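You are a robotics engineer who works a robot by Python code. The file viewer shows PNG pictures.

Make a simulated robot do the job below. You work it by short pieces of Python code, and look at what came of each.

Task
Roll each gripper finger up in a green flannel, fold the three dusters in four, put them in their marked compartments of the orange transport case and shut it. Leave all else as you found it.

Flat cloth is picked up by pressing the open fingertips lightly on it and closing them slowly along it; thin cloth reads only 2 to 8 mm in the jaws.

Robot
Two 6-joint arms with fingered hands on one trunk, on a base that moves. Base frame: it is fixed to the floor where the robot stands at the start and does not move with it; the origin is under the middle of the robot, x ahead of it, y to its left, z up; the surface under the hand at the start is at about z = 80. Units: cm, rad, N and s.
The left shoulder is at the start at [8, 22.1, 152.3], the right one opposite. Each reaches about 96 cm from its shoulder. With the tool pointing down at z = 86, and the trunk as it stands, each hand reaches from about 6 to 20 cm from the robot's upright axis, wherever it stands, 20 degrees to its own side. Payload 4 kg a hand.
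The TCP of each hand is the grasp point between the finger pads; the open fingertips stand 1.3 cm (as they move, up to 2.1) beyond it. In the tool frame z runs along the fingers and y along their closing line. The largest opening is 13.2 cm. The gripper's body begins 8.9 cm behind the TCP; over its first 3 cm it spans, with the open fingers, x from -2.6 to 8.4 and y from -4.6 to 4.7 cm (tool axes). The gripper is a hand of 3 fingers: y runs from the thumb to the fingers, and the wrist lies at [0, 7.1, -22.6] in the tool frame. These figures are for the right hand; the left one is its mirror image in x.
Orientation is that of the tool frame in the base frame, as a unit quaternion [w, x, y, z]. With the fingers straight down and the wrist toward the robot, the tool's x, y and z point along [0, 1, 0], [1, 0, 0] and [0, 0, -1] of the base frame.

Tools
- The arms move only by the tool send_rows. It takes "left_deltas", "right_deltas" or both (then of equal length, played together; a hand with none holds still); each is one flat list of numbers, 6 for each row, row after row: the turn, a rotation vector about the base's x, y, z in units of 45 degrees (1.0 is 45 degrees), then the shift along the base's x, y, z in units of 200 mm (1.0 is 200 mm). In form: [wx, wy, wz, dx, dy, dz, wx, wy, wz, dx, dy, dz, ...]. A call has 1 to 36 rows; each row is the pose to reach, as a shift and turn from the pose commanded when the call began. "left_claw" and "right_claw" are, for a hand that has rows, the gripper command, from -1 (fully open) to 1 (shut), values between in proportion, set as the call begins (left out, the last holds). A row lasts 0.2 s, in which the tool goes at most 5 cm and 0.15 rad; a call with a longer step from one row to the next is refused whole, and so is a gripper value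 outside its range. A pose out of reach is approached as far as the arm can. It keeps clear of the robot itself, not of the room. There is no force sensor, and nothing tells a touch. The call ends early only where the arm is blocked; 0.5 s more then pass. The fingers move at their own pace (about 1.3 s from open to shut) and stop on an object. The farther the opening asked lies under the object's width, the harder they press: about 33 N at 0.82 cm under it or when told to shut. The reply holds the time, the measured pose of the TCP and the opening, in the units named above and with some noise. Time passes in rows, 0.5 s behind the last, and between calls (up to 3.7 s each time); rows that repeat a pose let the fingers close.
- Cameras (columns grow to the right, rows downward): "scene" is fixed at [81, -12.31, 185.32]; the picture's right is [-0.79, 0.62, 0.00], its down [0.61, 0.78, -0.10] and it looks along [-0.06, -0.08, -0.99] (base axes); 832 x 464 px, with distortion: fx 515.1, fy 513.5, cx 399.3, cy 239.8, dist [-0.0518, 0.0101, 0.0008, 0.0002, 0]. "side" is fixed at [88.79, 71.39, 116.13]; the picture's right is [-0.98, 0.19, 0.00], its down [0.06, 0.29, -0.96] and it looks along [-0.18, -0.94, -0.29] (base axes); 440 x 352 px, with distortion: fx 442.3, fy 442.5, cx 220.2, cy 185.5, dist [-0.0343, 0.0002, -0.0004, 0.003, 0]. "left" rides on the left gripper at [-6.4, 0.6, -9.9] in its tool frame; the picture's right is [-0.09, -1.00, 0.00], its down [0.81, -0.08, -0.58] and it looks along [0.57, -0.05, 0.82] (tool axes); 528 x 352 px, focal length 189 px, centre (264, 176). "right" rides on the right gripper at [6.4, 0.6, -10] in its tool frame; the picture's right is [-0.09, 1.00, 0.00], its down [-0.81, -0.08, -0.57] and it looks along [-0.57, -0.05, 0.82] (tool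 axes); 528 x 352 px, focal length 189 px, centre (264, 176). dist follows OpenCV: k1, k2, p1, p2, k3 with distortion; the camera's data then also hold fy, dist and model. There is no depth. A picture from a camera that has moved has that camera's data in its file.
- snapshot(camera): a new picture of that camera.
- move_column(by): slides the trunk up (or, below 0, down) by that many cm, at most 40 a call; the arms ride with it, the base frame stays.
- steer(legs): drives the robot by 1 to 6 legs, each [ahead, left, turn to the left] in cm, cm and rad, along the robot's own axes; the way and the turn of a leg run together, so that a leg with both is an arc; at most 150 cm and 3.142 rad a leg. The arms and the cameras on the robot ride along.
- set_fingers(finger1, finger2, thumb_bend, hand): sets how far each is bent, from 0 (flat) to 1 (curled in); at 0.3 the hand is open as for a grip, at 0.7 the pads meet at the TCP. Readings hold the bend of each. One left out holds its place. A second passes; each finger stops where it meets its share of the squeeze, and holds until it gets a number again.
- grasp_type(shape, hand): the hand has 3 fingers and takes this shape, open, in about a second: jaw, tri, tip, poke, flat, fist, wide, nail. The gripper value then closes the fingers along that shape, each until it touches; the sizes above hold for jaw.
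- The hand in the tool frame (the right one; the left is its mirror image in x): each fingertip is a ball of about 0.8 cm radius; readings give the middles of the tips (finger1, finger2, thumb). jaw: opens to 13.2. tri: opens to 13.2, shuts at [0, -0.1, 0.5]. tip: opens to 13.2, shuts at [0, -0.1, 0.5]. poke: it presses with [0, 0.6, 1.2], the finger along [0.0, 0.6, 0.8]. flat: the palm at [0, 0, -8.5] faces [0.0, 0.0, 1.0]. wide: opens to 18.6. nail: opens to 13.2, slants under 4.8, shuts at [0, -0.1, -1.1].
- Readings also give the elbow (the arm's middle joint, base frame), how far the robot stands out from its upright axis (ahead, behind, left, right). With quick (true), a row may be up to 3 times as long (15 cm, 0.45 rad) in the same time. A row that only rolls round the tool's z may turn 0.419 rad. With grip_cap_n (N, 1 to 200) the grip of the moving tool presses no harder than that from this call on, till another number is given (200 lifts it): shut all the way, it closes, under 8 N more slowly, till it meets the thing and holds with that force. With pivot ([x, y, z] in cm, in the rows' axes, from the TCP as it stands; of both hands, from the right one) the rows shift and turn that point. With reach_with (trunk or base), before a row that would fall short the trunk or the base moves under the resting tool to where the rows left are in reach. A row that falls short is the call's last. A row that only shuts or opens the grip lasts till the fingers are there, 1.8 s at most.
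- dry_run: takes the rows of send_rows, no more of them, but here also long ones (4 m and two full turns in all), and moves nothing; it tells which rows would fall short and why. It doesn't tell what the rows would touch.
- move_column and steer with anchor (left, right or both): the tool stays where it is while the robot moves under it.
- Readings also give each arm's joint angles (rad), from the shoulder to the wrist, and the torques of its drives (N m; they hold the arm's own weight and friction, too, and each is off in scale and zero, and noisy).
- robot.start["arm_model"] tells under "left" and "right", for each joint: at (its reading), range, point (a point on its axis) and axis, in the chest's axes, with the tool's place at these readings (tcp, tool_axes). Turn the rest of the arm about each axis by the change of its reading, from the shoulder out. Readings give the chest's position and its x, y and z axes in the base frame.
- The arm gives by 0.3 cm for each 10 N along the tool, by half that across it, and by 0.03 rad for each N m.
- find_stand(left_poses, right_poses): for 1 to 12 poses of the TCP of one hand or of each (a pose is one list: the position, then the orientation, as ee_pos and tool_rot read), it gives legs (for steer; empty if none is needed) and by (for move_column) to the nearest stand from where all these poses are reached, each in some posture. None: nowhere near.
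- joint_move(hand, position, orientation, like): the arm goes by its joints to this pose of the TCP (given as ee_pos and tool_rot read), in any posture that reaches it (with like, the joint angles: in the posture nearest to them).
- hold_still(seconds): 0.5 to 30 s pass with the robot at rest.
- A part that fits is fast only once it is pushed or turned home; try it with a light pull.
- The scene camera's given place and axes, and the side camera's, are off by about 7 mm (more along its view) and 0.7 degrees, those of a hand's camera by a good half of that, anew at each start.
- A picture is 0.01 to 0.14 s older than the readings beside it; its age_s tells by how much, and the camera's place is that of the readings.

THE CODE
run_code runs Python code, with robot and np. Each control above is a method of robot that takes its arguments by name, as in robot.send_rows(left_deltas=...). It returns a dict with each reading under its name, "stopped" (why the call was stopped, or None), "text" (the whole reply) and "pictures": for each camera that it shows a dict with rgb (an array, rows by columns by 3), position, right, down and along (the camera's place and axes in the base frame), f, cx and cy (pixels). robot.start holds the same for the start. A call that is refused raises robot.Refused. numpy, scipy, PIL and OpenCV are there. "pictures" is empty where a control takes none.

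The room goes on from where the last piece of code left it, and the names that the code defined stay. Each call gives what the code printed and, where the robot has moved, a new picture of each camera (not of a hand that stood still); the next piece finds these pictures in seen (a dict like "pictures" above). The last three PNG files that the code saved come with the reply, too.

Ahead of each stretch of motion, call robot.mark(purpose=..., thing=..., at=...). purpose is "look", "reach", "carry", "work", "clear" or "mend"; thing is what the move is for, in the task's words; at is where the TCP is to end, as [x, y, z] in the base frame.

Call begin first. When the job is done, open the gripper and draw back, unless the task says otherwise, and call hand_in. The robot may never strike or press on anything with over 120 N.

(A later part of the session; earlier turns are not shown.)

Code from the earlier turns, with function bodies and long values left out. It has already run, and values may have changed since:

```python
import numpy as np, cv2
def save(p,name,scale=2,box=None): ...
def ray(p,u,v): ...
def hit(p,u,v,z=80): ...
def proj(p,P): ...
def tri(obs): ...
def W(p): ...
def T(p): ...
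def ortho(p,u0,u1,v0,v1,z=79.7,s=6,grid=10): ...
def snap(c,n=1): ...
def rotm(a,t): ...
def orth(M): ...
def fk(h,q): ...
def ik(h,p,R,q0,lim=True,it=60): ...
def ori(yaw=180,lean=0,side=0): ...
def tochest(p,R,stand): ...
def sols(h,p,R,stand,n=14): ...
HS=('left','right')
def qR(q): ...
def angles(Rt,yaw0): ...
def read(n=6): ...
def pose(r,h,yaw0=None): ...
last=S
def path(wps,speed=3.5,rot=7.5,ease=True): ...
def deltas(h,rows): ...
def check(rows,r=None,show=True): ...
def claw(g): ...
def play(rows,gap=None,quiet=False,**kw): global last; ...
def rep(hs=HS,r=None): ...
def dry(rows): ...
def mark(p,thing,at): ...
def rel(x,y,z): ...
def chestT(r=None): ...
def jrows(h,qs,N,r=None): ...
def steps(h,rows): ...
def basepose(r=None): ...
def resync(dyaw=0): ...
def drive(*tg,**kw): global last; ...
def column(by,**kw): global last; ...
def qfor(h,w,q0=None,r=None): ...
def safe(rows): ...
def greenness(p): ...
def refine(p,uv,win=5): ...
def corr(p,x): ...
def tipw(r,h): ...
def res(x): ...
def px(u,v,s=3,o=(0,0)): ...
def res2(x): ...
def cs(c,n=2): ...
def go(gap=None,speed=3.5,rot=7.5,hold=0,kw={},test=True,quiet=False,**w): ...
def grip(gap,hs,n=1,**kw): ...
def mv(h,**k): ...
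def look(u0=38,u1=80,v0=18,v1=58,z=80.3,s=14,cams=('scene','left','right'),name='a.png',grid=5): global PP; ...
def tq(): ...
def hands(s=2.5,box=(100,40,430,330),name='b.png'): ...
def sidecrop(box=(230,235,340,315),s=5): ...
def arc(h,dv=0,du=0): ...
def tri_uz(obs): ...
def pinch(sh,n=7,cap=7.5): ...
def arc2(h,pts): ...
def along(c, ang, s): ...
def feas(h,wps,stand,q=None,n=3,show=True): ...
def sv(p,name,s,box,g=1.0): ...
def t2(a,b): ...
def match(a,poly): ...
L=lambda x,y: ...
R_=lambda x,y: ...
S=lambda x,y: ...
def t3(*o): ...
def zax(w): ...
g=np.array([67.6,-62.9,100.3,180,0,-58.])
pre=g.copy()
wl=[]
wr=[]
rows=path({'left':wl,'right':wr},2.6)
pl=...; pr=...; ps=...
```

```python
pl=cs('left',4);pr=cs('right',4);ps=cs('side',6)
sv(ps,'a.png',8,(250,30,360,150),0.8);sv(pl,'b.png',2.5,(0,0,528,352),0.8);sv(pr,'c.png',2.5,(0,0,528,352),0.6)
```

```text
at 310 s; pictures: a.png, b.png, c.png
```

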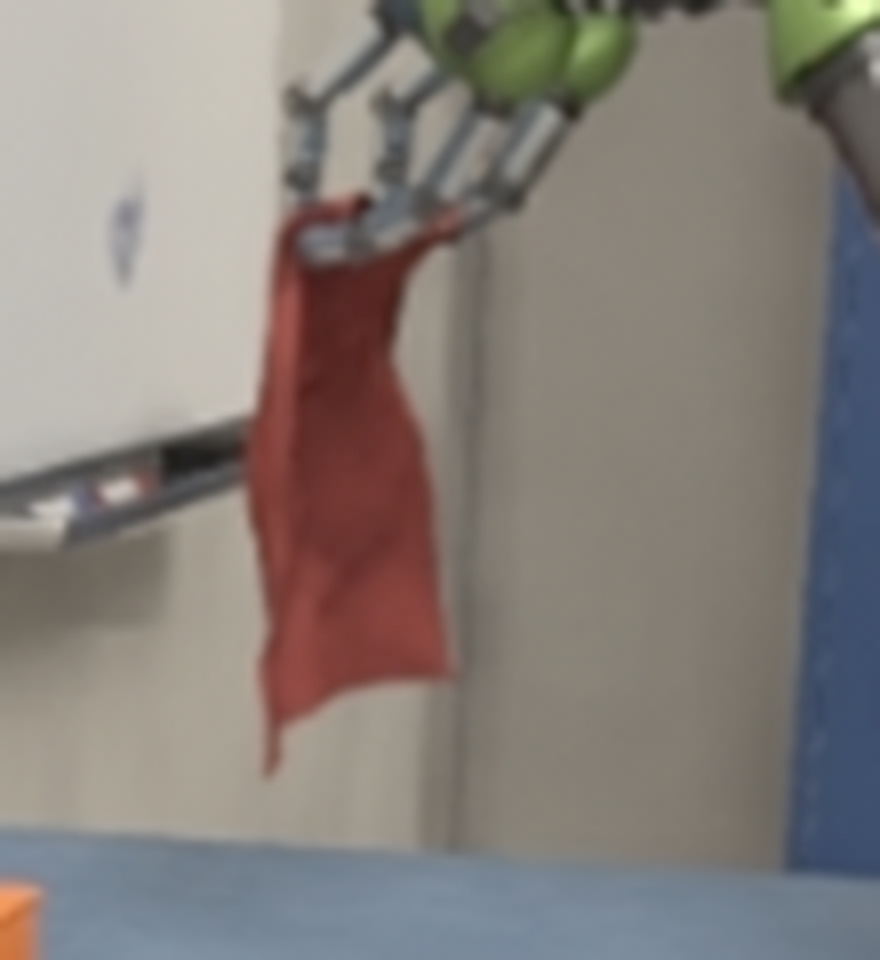

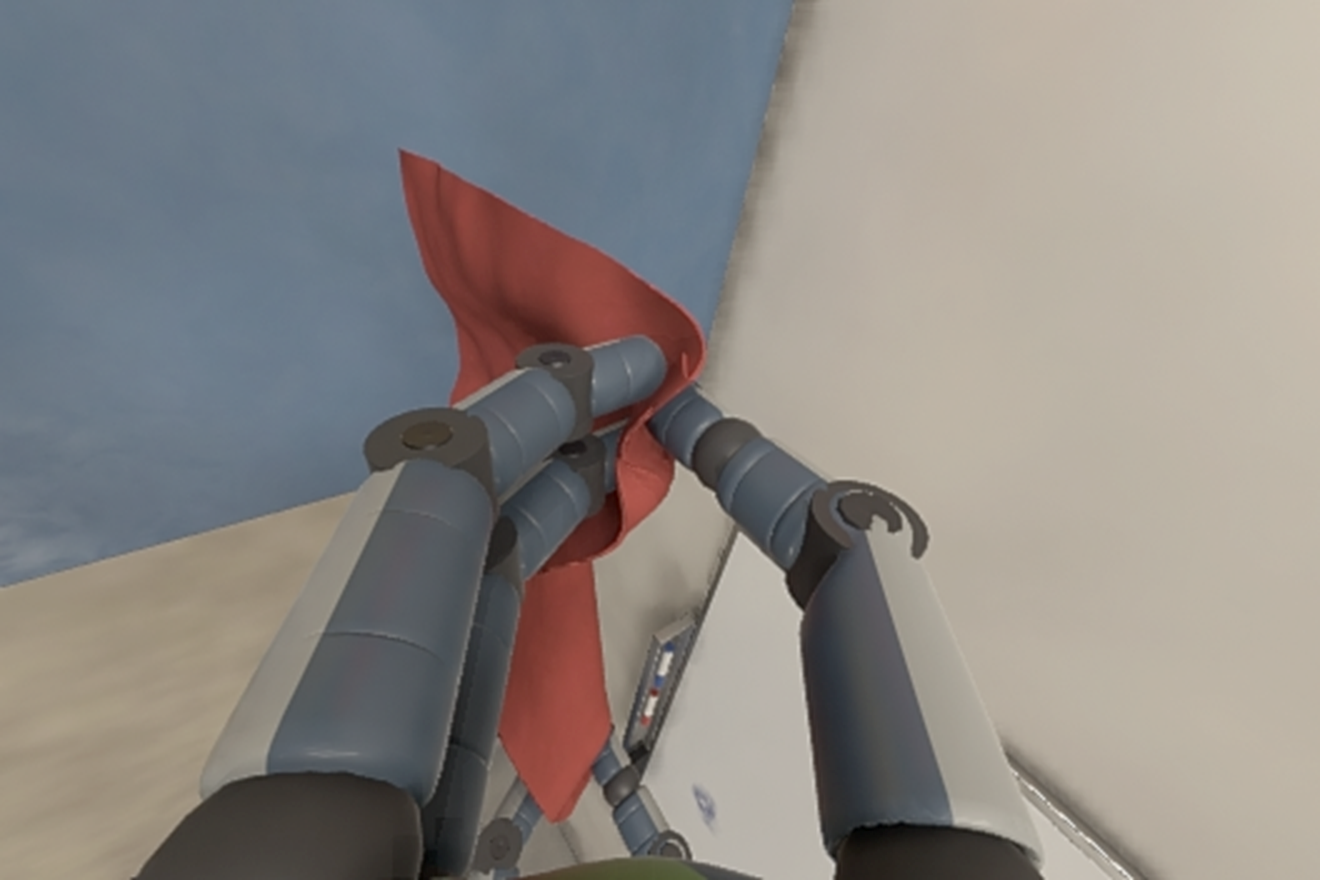

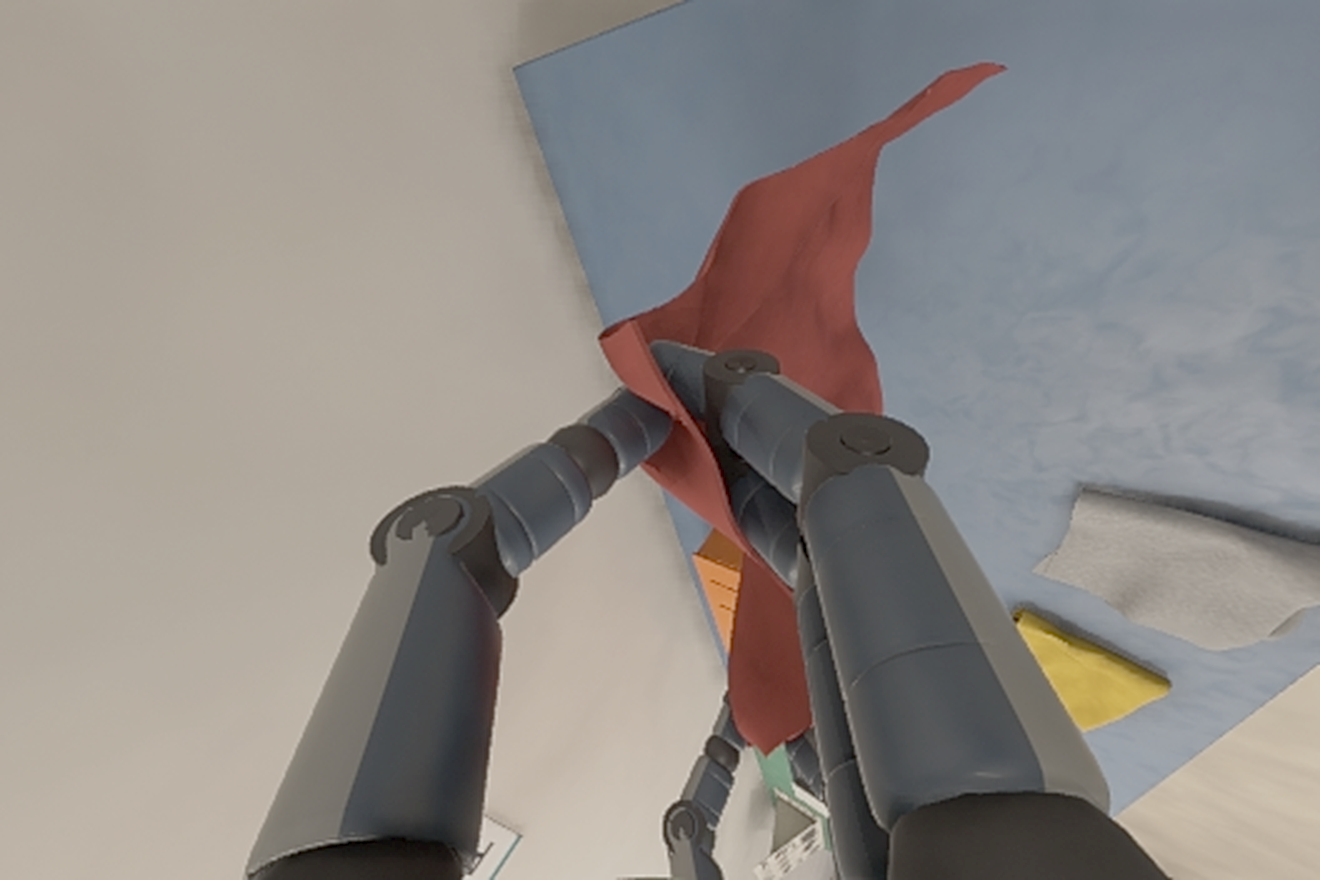

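```python
L=lambda x,y:(pl,*px(x,y,2.5,(0,0)));R_=lambda x,y:(pr,*px(x,y,2.5,(0,0)));S=lambda x,y:(ps,*px(x,y,8,(250,30)))
print('left low',t3(L(400,150),S(268,778)));print('right low',t3(R_(1005,68),S(457,680)))
print('top bulge',t3(L(557,823),R_(768,755)))
```

```text
left low (array([ 75.82, -55.18,  89.  ]), [0.02, 0.02])
right low (array([ 71.51, -79.15,  90.73]), [0.06, 0.06])
top bulge (array([ 71.02, -68.45, 117.43]), [0.06, 0.06])
at 310 s; pictures: none, as the robot has not moved
```

```python
pts=[(82,109.5,36),(82.5,106,34),(78,102.5,32),(71.5,96.5,30),(65,90.3,28),(59.5,85.3,28),(55,82.4,30)]
wl=[[u,-56.6,z,-175,l,0] for u,z,l in pts];wr=[[u,-76.6,z,175,l,0] for u,z,l in pts]
rows=path({'left':wl,'right':wr},[2.5,1.5,2,2.2,2.2,2,1.6]);check(rows)
if safe(rows):
    mark('work','red duster: lay flat',wl[-1])
    play(rows)
    look(44,86,-88,-46,z=80.2,s=17,cams=('left','right'))
    hands(s=1.6,box=(0,0,528,352))
```

```text
left 25 rows; err 0.01 at 6 qmin [ -42.  -22.    0.  107.  -59.  -70. -160.] qmax [ -20.   24.    0.  122.  -26.  -51. -112.] maxstep 5.0 elbow zmin 97.4 wrist umax 64.0
right 25 rows; err 0.01 at 6 qmin [ -29.  -28.    0.  111.  -52.  -72. -165.] qmax [ -12.   22.    0.  126.  -15.  -39. -120.] maxstep 6.0 elbow zmin 97.4 wrist umax 64.0
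wrist dist min 18.8
left at [  54.92  -56.77   82.36 -174.98   29.95    0.09] err [-0.08 -0.17 -0.04  0.02 -0.05  0.09] gap 0.0 q [ -43.  -23.    0.  118.  -59.  -52. -111.]
right at [ 54.9  -76.77  82.36 174.9   30.01  -0.01] err [-0.1  -0.17 -0.04 -0.1   0.01 -0.01] gap 0.0 q [ -29.  -28.    0.  122.  -52.  -39. -120.]
at 315 s; pictures: scene, right, left, side, a.png, b.png
```

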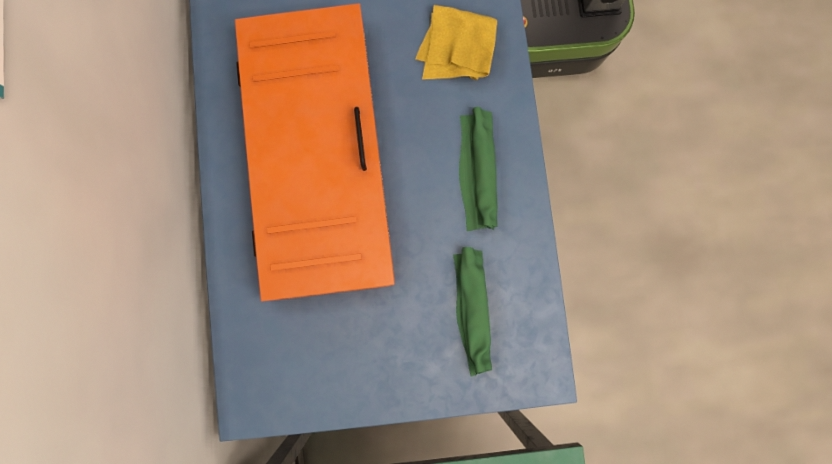

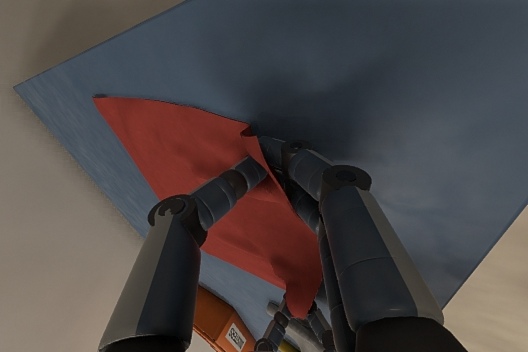

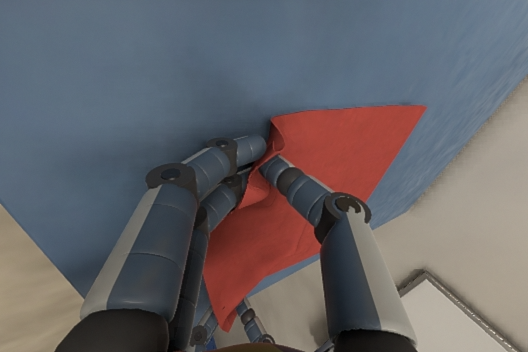

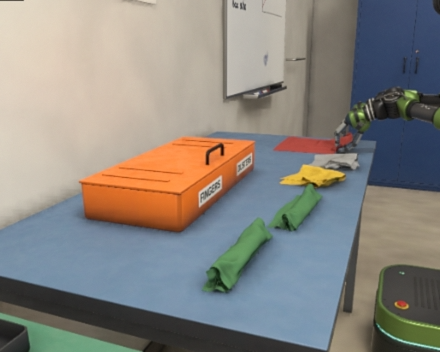

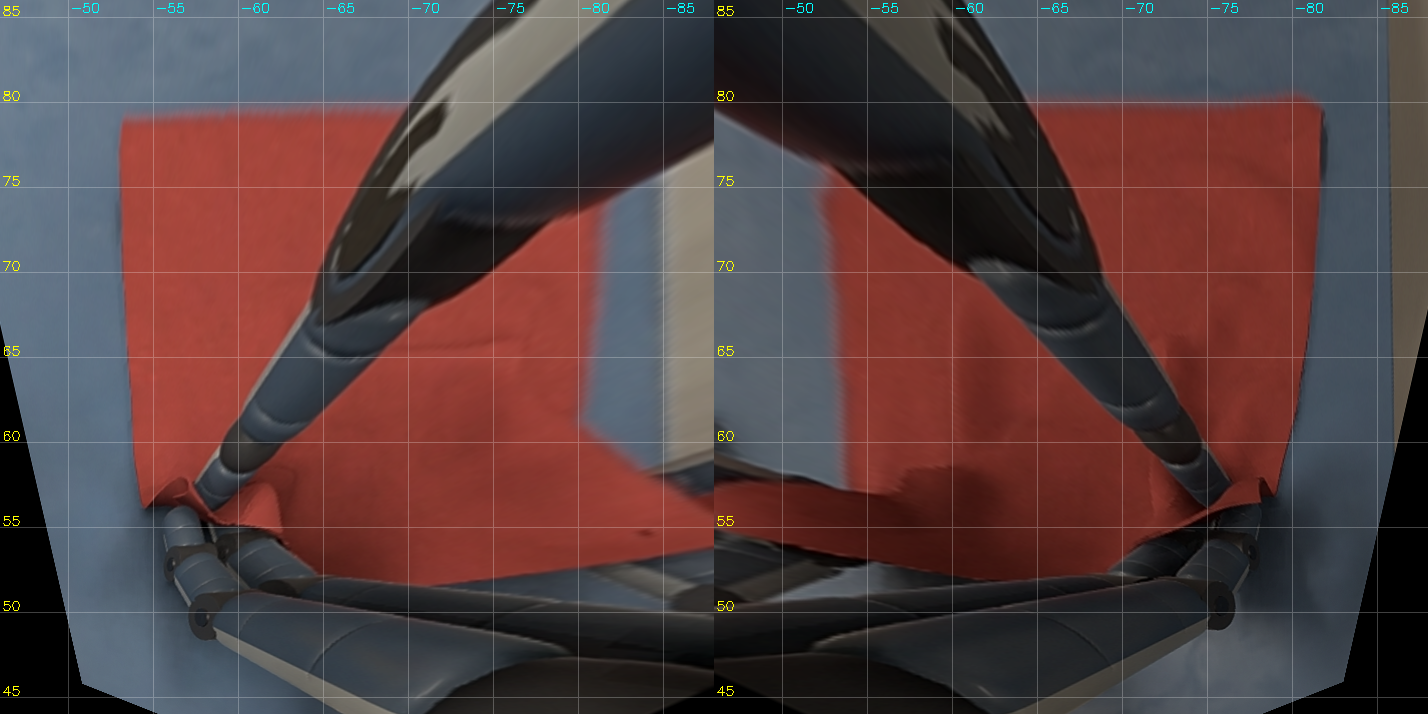

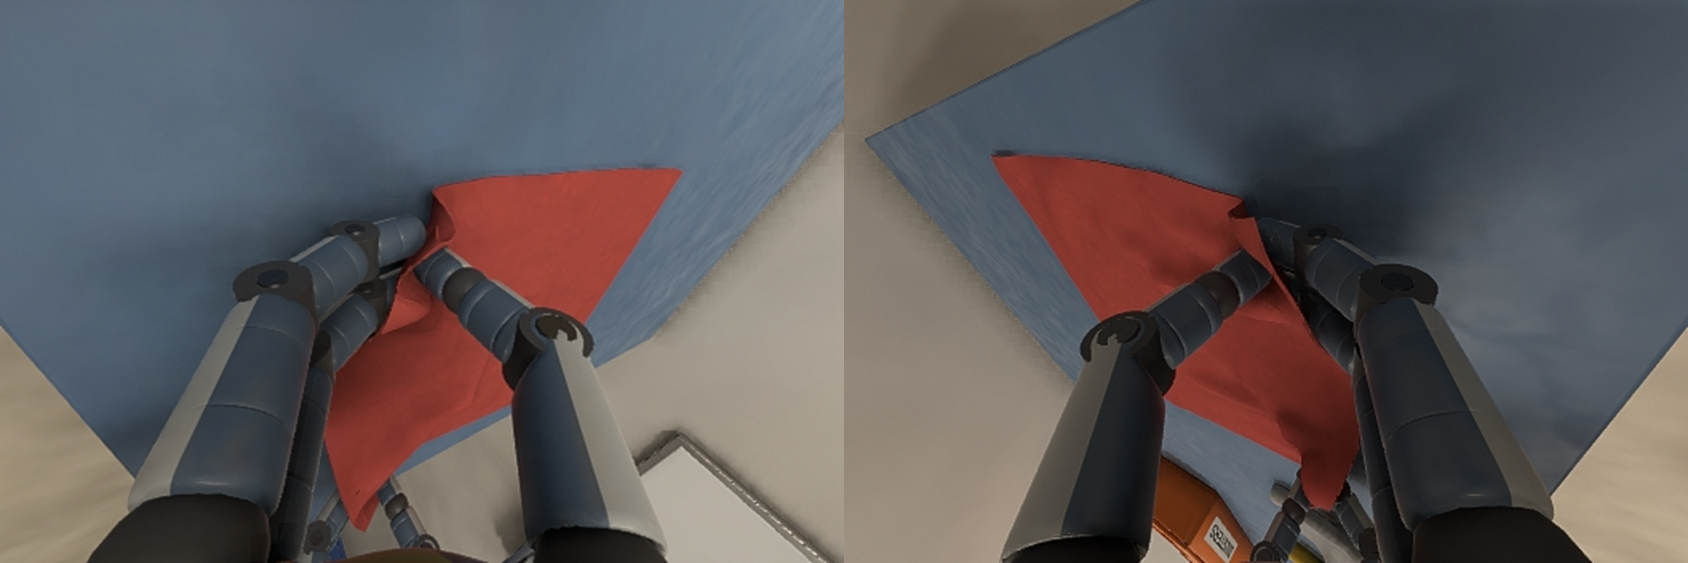

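```python
mark('clear','red duster',[49,-56.6,88])
go(left=[mv('left',du=-0.6,dz=0.1)],right=[mv('right',du=-0.6,dz=0.1)],gap=3.5,hold=1)
pts=[(51.5,83.0,27),(49.5,85.5,20),(51,90,10)]
go(left=arc2('left',pts),right=arc2('right',pts),speed=[1.4,1.8,2.5])
look(44,86,-88,-46,z=80.2,s=17,cams=('left','right'))
hands(s=1.6,box=(0,0,528,352))
```

```text
left at [  54.21  -56.69   82.58 -174.98   29.95    0.09] err [-0.19 -0.09  0.08  0.02 -0.05  0.09] gap 3.59 q [ -43.  -23.    0.  119.  -60.  -53. -111.]
right at [ 54.44 -76.68  82.41 174.86  29.8    0.14] err [ 0.04 -0.08 -0.09 -0.14 -0.2   0.14] gap 3.57 q [ -30.  -29.    0.  122.  -53.  -40. -119.]
left at [  50.85  -56.8    89.93 -175.15    9.96    0.08] err [-0.15 -0.2  -0.07 -0.15 -0.04  0.08] gap 3.55 q [ -39.  -16.    0.  134.  -32.  -79. -142.]
right at [ 50.99 -76.69  90.01 175.06   9.87   0.1 ] err [-0.01 -0.09  0.01  0.06 -0.13  0.1 ] gap 3.61 q [ -26.  -21.    0.  138.  -24.  -73. -151.]
at 319 s; pictures: scene, right, left, side, a.png, b.png
```

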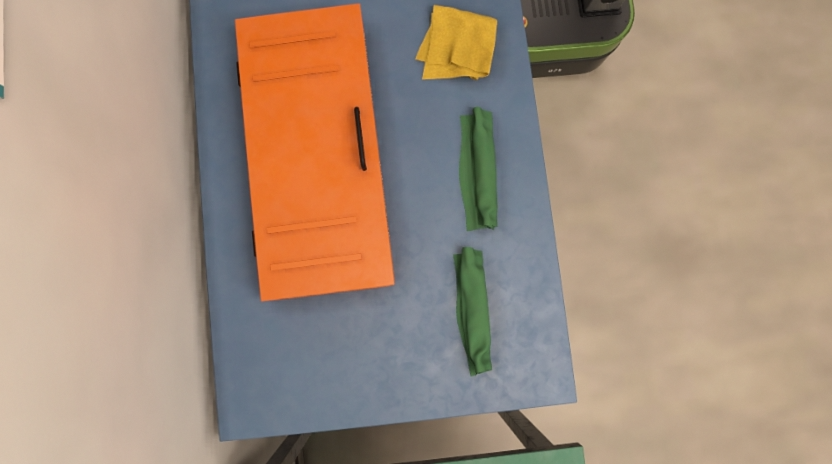

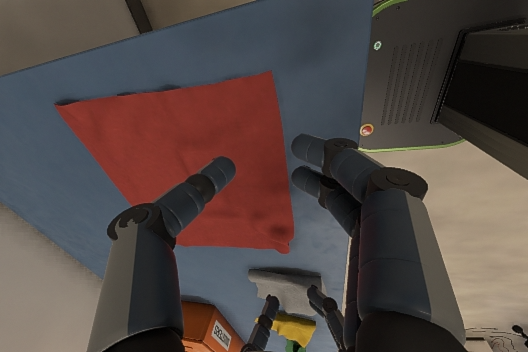

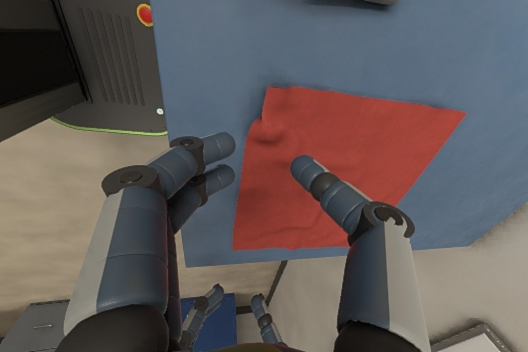

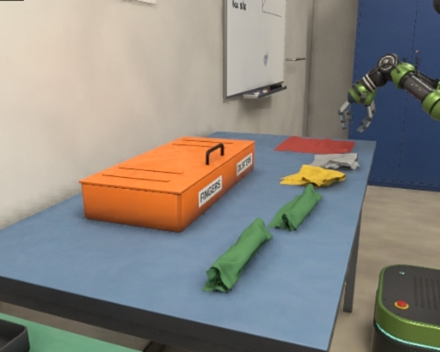

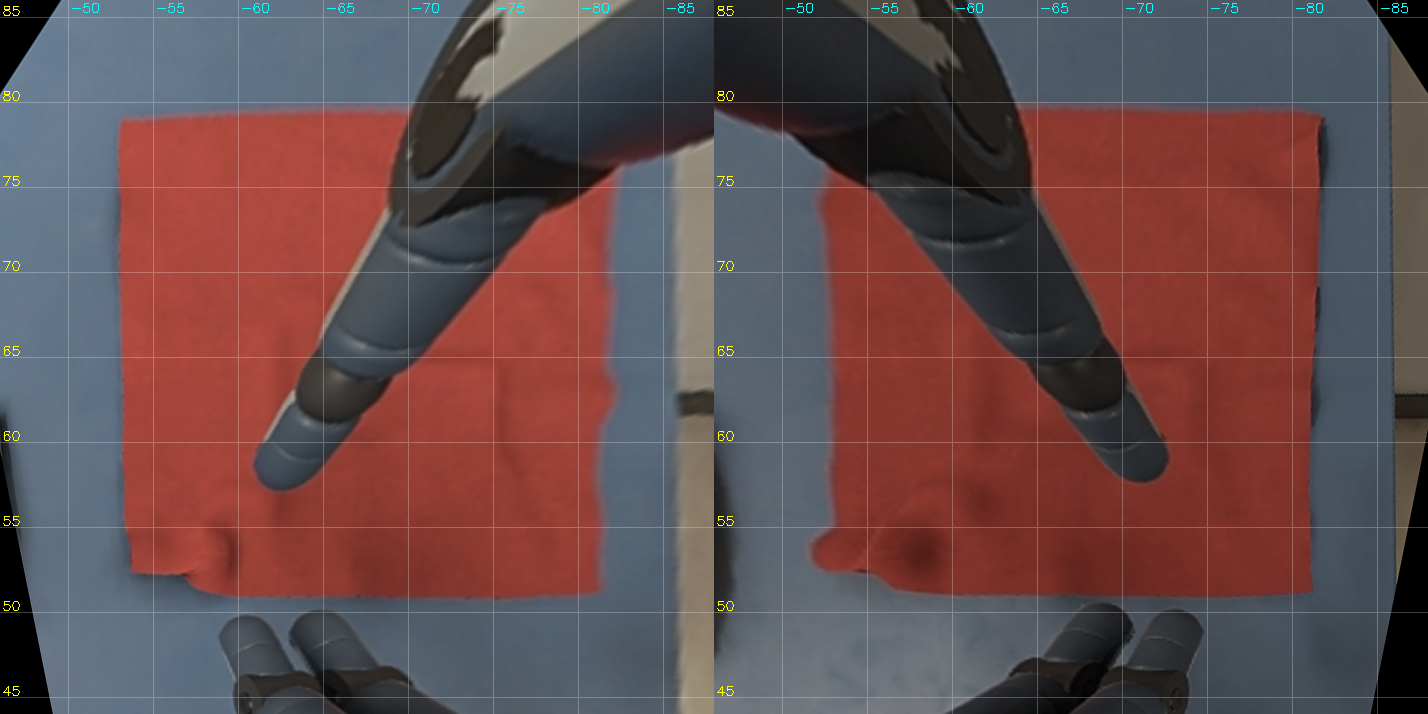

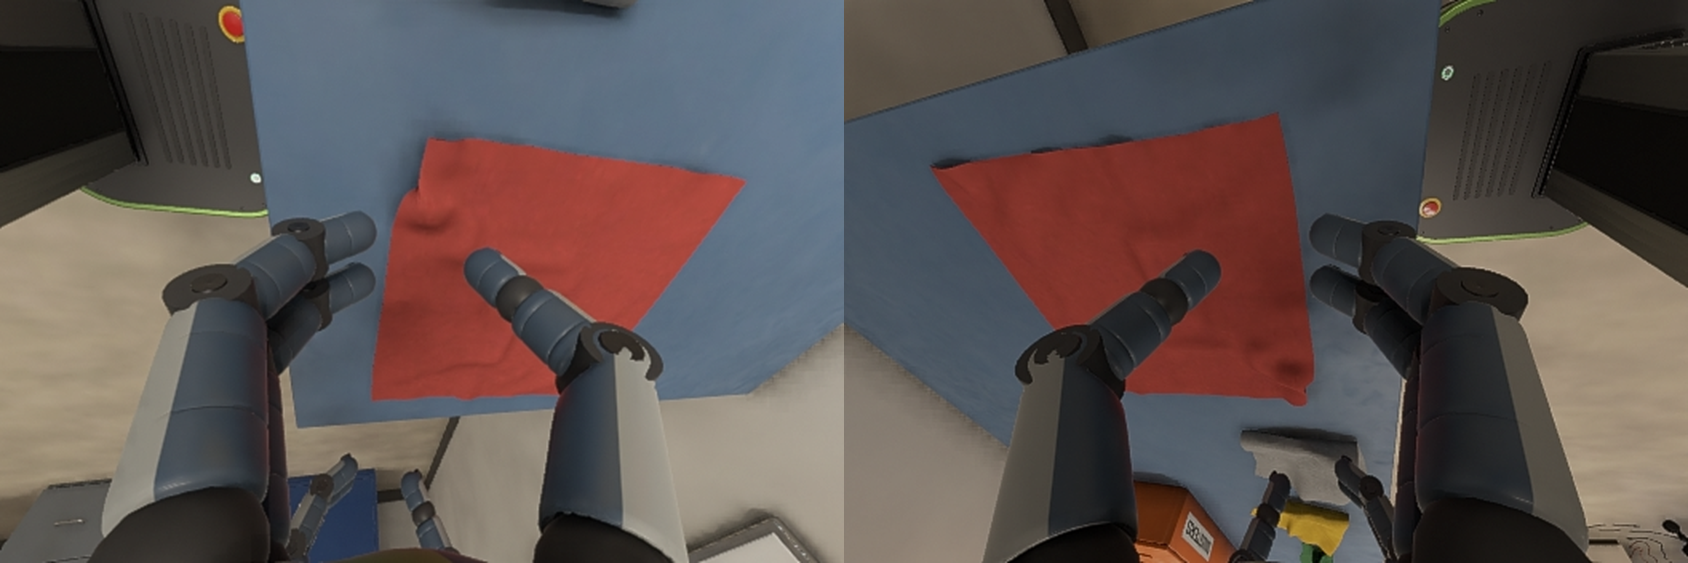

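```python
mark('reach','red duster: centre line',[65,-56,81.2])
go(left=[[60,-56.2,88.5,-179,3,0],[64.8,-55.8,84.5,-180.5,-1.5,0],[64.9,-55.8,82.3,-180.5,-1.5,0],[64.9,-55.8,81.2,-180.5,-1.5,0]],
   right=[[60,-77.3,88.5,178,3,0],[65.0,-78.1,84.5,179.5,-1.5,0],[65.1,-78.1,82.3,179.5,-1.5,0],[65.1,-78.1,81.2,179.5,-1.5,0]],speed=[3,2.5,1.5,0.7],hold=1)
tq()
look(44,86,-88,-46,z=80.2,s=17,cams=('left','right'),name='c.png')
mark('work','red duster: first fold',[65,-56,99])
grip(0,HS,n=6,grip_cap_n=7.5)
go(left=[mv('left',z=82.2),mv('left',z=83.5,lean=0)],right=[mv('right',z=82.2),mv('right',z=83.5,lean=0)],speed=[0.5,1.0],kw={'grip_cap_n':14})
look(44,86,-88,-46,z=80.2,s=17,cams=('left','right'))
hands(s=1.6,box=(0,0,528,352))
```

```text
left at [  64.97  -55.91   81.52 -180.57   -1.18   -0.  ] err [ 0.07 -0.11  0.32 -0.07  0.32 -0.  ] gap 3.55 q [ -21.    5.    0.  102.  -13.  -70. -160.]
right at [ 65.22 -78.19  81.53 179.43  -1.22  -0.16] err [ 0.12 -0.09  0.33 -0.07  0.28 -0.16] gap 3.61 q [ -11.    2.    0.  105.   -8.  -69. -168.]
tq [0.33 4.   0.41 6.87 0.27 0.09 0.38] [-2.16  7.04 -0.32  1.99  0.37 -0.2   0.27]
tips [-1.2   2.47  0.49  1.25  2.62  0.47  0.02 -2.55  0.48] [ 1.18  2.63  0.51 -1.21  2.57  0.45  0.11 -2.56  0.35]
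left at [  65.01  -55.95   81.56 -180.47   -1.08    0.06] err [ 0.11 -0.15  0.36  0.03  0.42  0.06] gap 0.08 q [ -21.    5.    0.  102.  -13.  -70. -159.]
right at [ 65.24 -78.15  81.59 179.53  -1.28  -0.06] err [ 0.14 -0.05  0.39  0.03  0.22 -0.06] gap 0.01 q [ -11.    2.    0.  105.   -8.  -69. -168.]
left at [  64.78  -55.86   83.48 -180.47   -0.21    0.14] err [-0.12 -0.06 -0.02  0.03 -0.21  0.14] gap 0.0 q [ -21.    4.    0.  105.  -14.  -72. -160.]
right at [ 65.18 -78.19  83.3  179.43  -0.31   0.09] err [ 0.08 -0.09 -0.2  -0.07 -0.31  0.09] gap 0.01 q [ -12.    2.    0.  108.   -8.  -71. -168.]
at 325 s; pictures: scene, right, left, side, c.png, a.png, b.png
```

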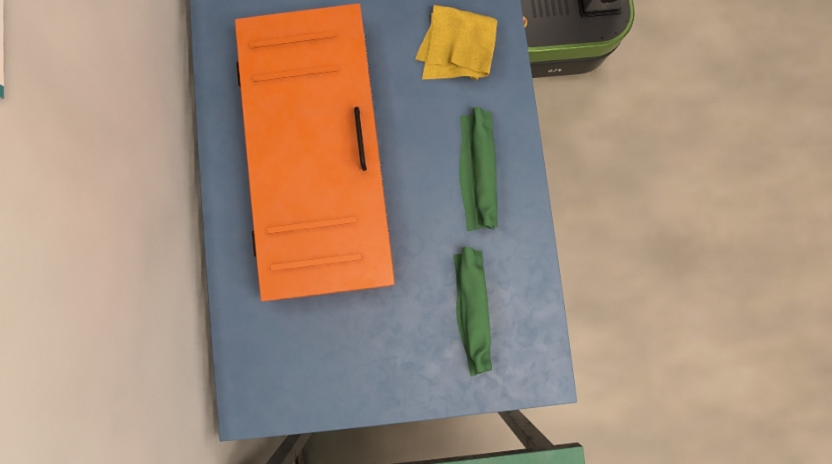

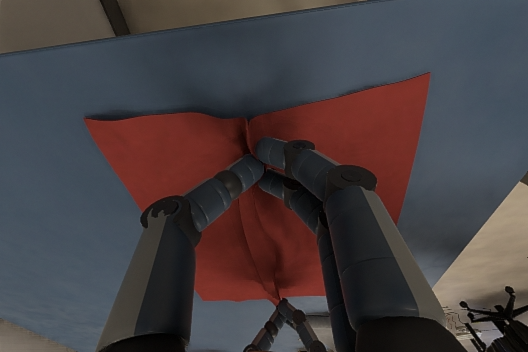

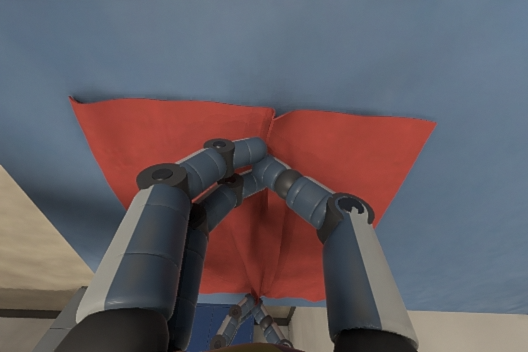

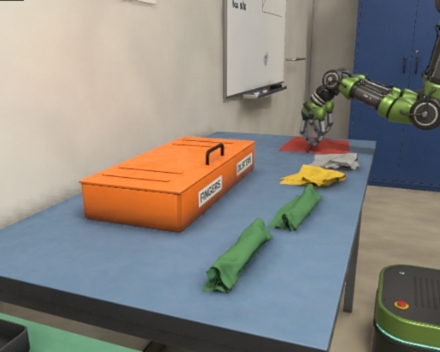

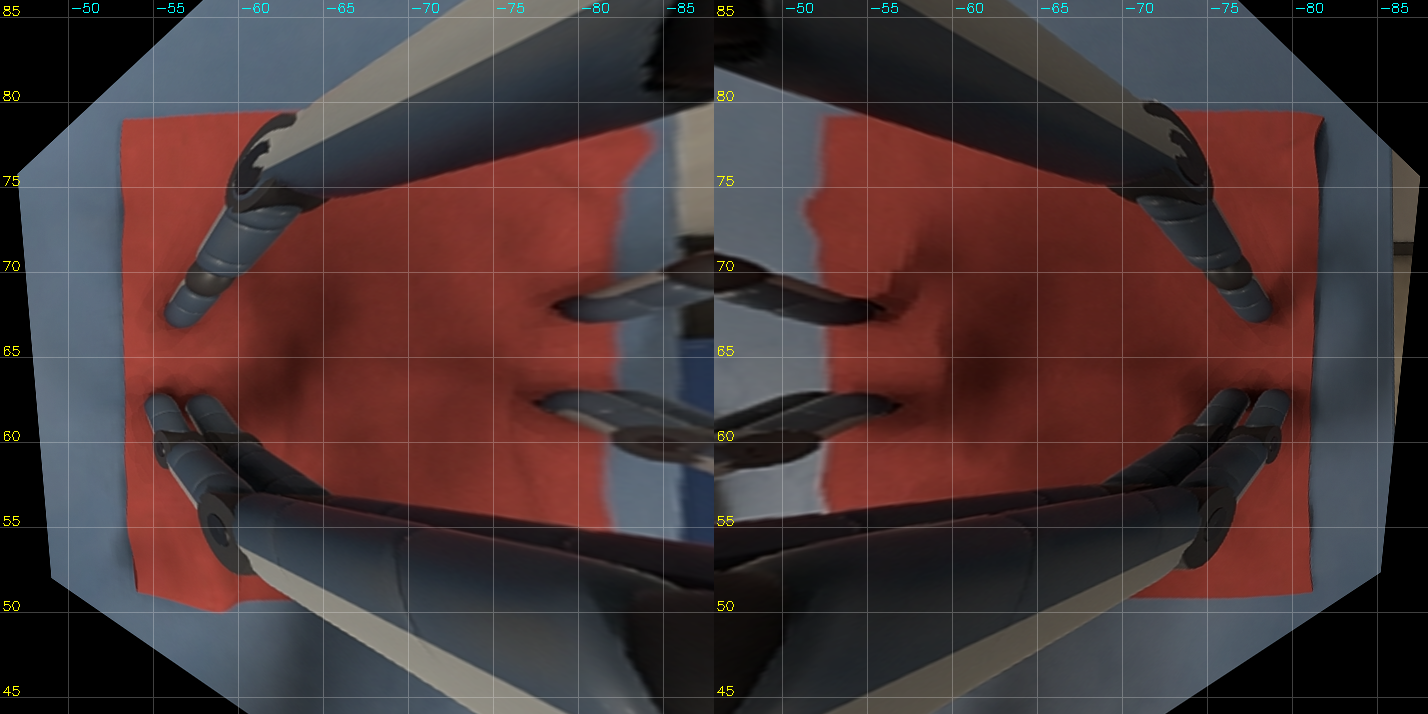

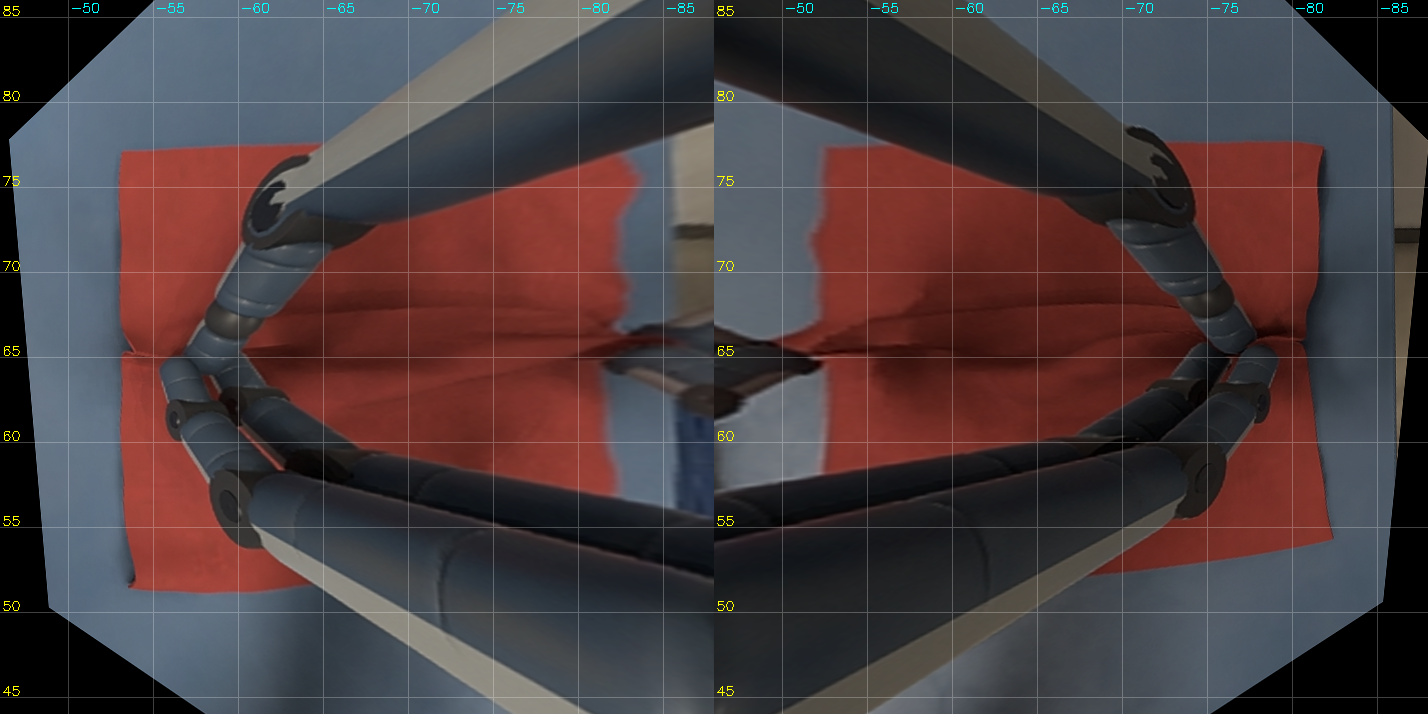

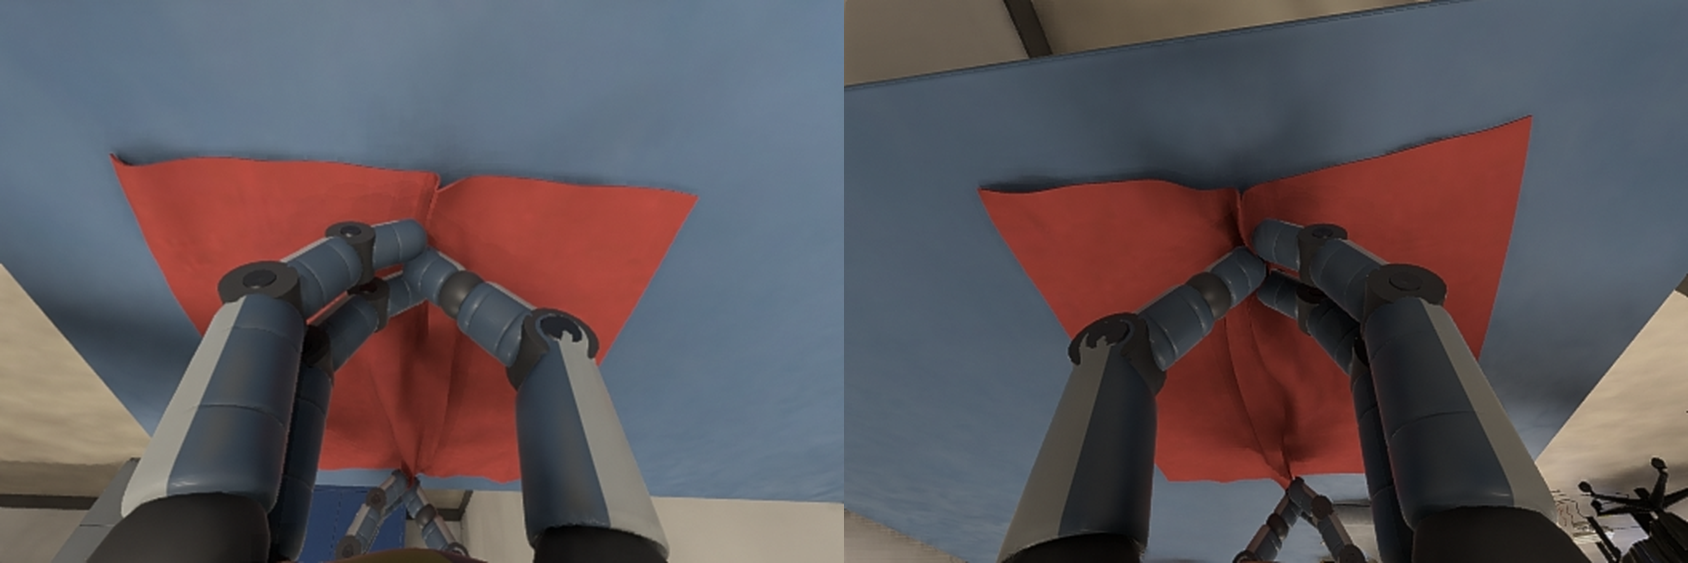

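```python
pl=cs('left',6);pr=cs('right',6)
sv(pl,'a.png',8,(210,95,330,215),0.8);sv(pr,'b.png',10,(245,260,325,335),0.6);sv(pl,'c.png',10,(215,260,295,335),0.8)
tq()
```

```text
tq [ 0.24  6.41 -0.2  12.8   0.04  0.69  0.21] [-1.19 10.09 -0.45  5.07 -0.2   0.44  0.11]
tips [-1.17  0.58  0.19  1.2   0.16  0.48 -0.02 -0.16  0.2 ] [ 1.2   0.41  0.52 -1.25  0.29  0.62  0.   -0.89  0.44]
at 325 s; pictures: a.png, b.png, c.png
```

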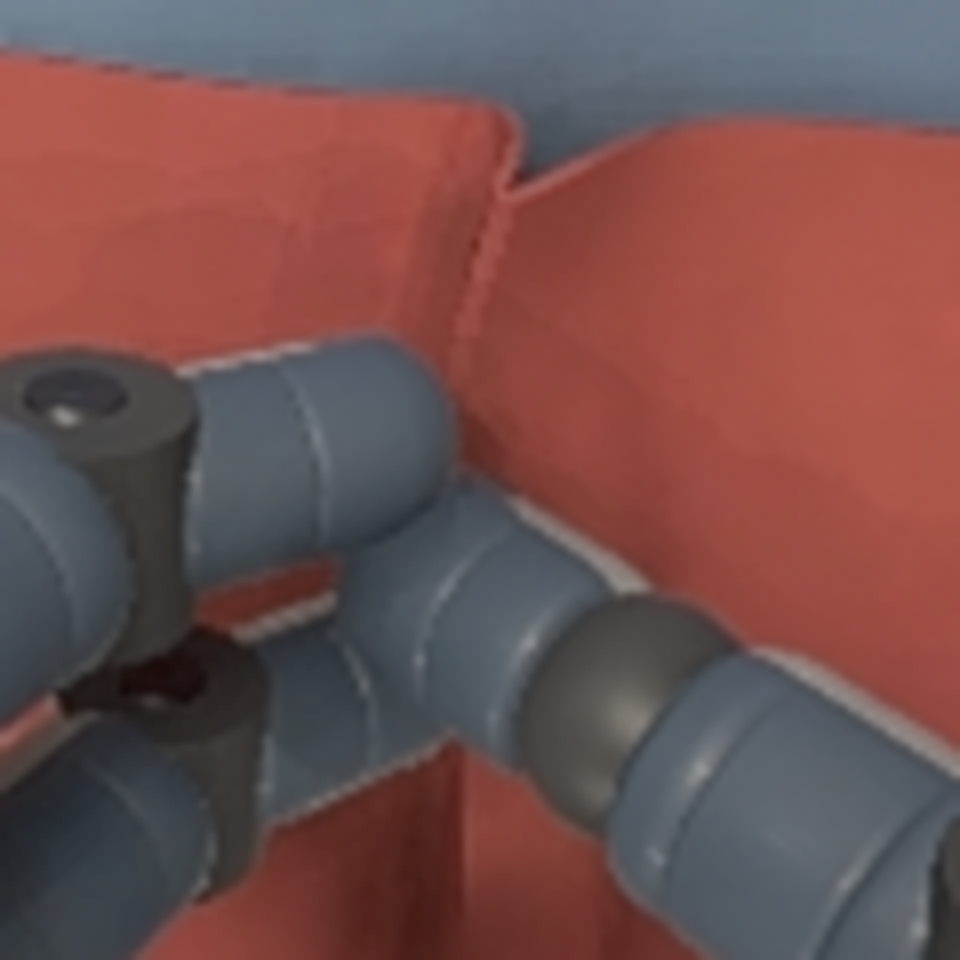

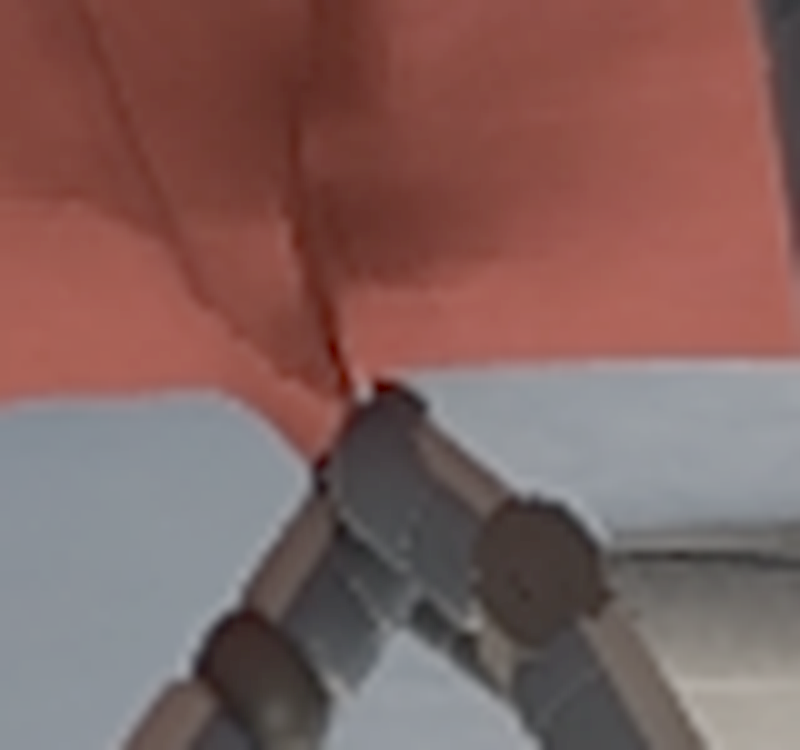

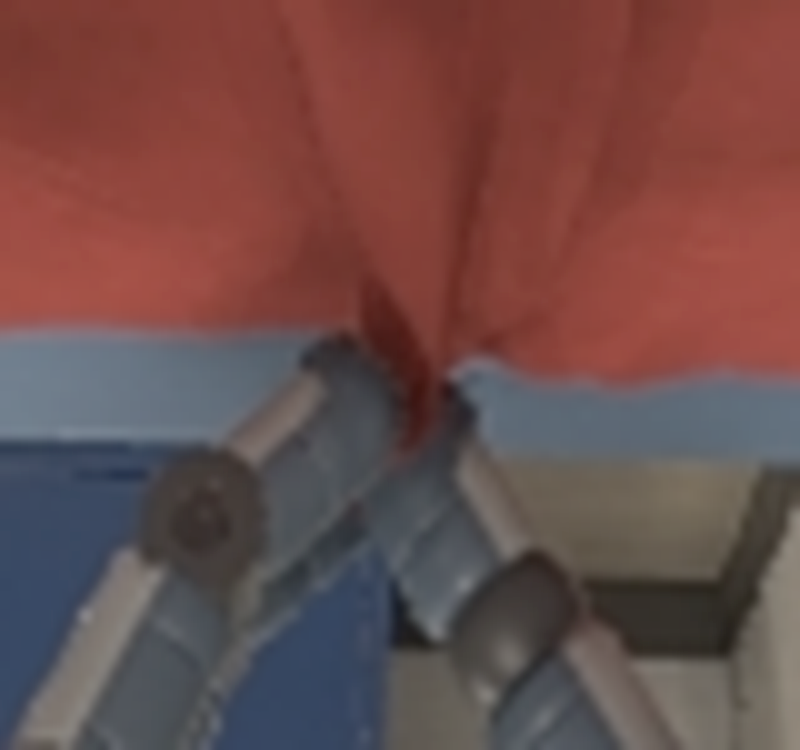

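```python
mark('mend','red duster: pinch the centre line again',[63.9,-56.2,81.2])
go(left=[mv('left',u=63.9,v=-56.1,z=83.4,lean=-0.3)],gap=4.4,hold=1)
go(left=[mv('left',z=82.2),mv('left',z=81.15)],speed=[1.2,0.7],hold=1);tq()
grip(0,['left'],n=7,grip_cap_n=7.5);tq()
go(left=[mv('left',z=82.1),mv('left',z=83.5,u=64.6,lean=0)],speed=[0.5,1.0],kw={'grip_cap_n':14});tq()
look(44,86,-88,-46,z=80.2,s=17,cams=('left','right'))
hands(s=1.6,box=(0,0,528,352))
```

```text
left at [  63.82  -56.12   83.48 -180.47   -0.21    0.14] err [-0.08 -0.02  0.08  0.03  0.09  0.14] gap 4.23 q [ -22.    3.    0.  107.  -14.  -73. -159.]
left at [  63.88  -56.15   81.36 -180.47   -0.31    0.09] err [-0.02 -0.05  0.21  0.03 -0.01  0.09] gap 4.35 q [ -22.    3.    0.  104.  -14.  -70. -158.]
tq [ 0.46  4.95 -0.38  7.45  0.26  0.64  0.39] [-0.92 11.09 -0.48  4.77 -0.12  0.41  0.11]
tips [-1.22  2.98  0.54  1.19  2.99  0.52  0.06 -3.14  0.41] [ 1.2   0.41  0.52 -1.25  0.29  0.62  0.   -0.89  0.44]
left at [  64.07  -56.25   81.61 -180.47    0.24    0.27] err [ 0.17 -0.15  0.46  0.03  0.54  0.27] gap 0.01 q [ -22.    3.    0.  104.  -14.  -69. -158.]
tq [ 0.63  3.52 -0.19  5.7   0.28 -0.51  0.17] [-1.14 10.45 -0.38  4.63 -0.1   0.48  0.09]
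tips [-1.24  1.19  0.63  1.18  0.83  0.61 -0.03 -0.72  0.5 ] [ 1.2   0.41  0.52 -1.25  0.29  0.62  0.   -0.89  0.44]
left at [  64.59  -56.24   83.39 -180.57   -0.11    0.2 ] err [-0.01 -0.14 -0.11 -0.07 -0.11  0.2 ] gap 0.01 q [ -21.    4.    0.  106.  -14.  -72. -159.]
tq [ 0.51  7.06  0.26 12.56  0.07  0.64  0.19] [-1.06 10.08 -0.4   5.08 -0.14  0.41  0.11]
tips [-1.25  0.97  0.6   1.18  0.74  0.54  0.02 -0.51  0.48] [ 1.2   0.41  0.52 -1.25  0.29  0.62  0.   -0.89  0.44]
at 333 s; pictures: scene, left, side, a.png, b.png
```

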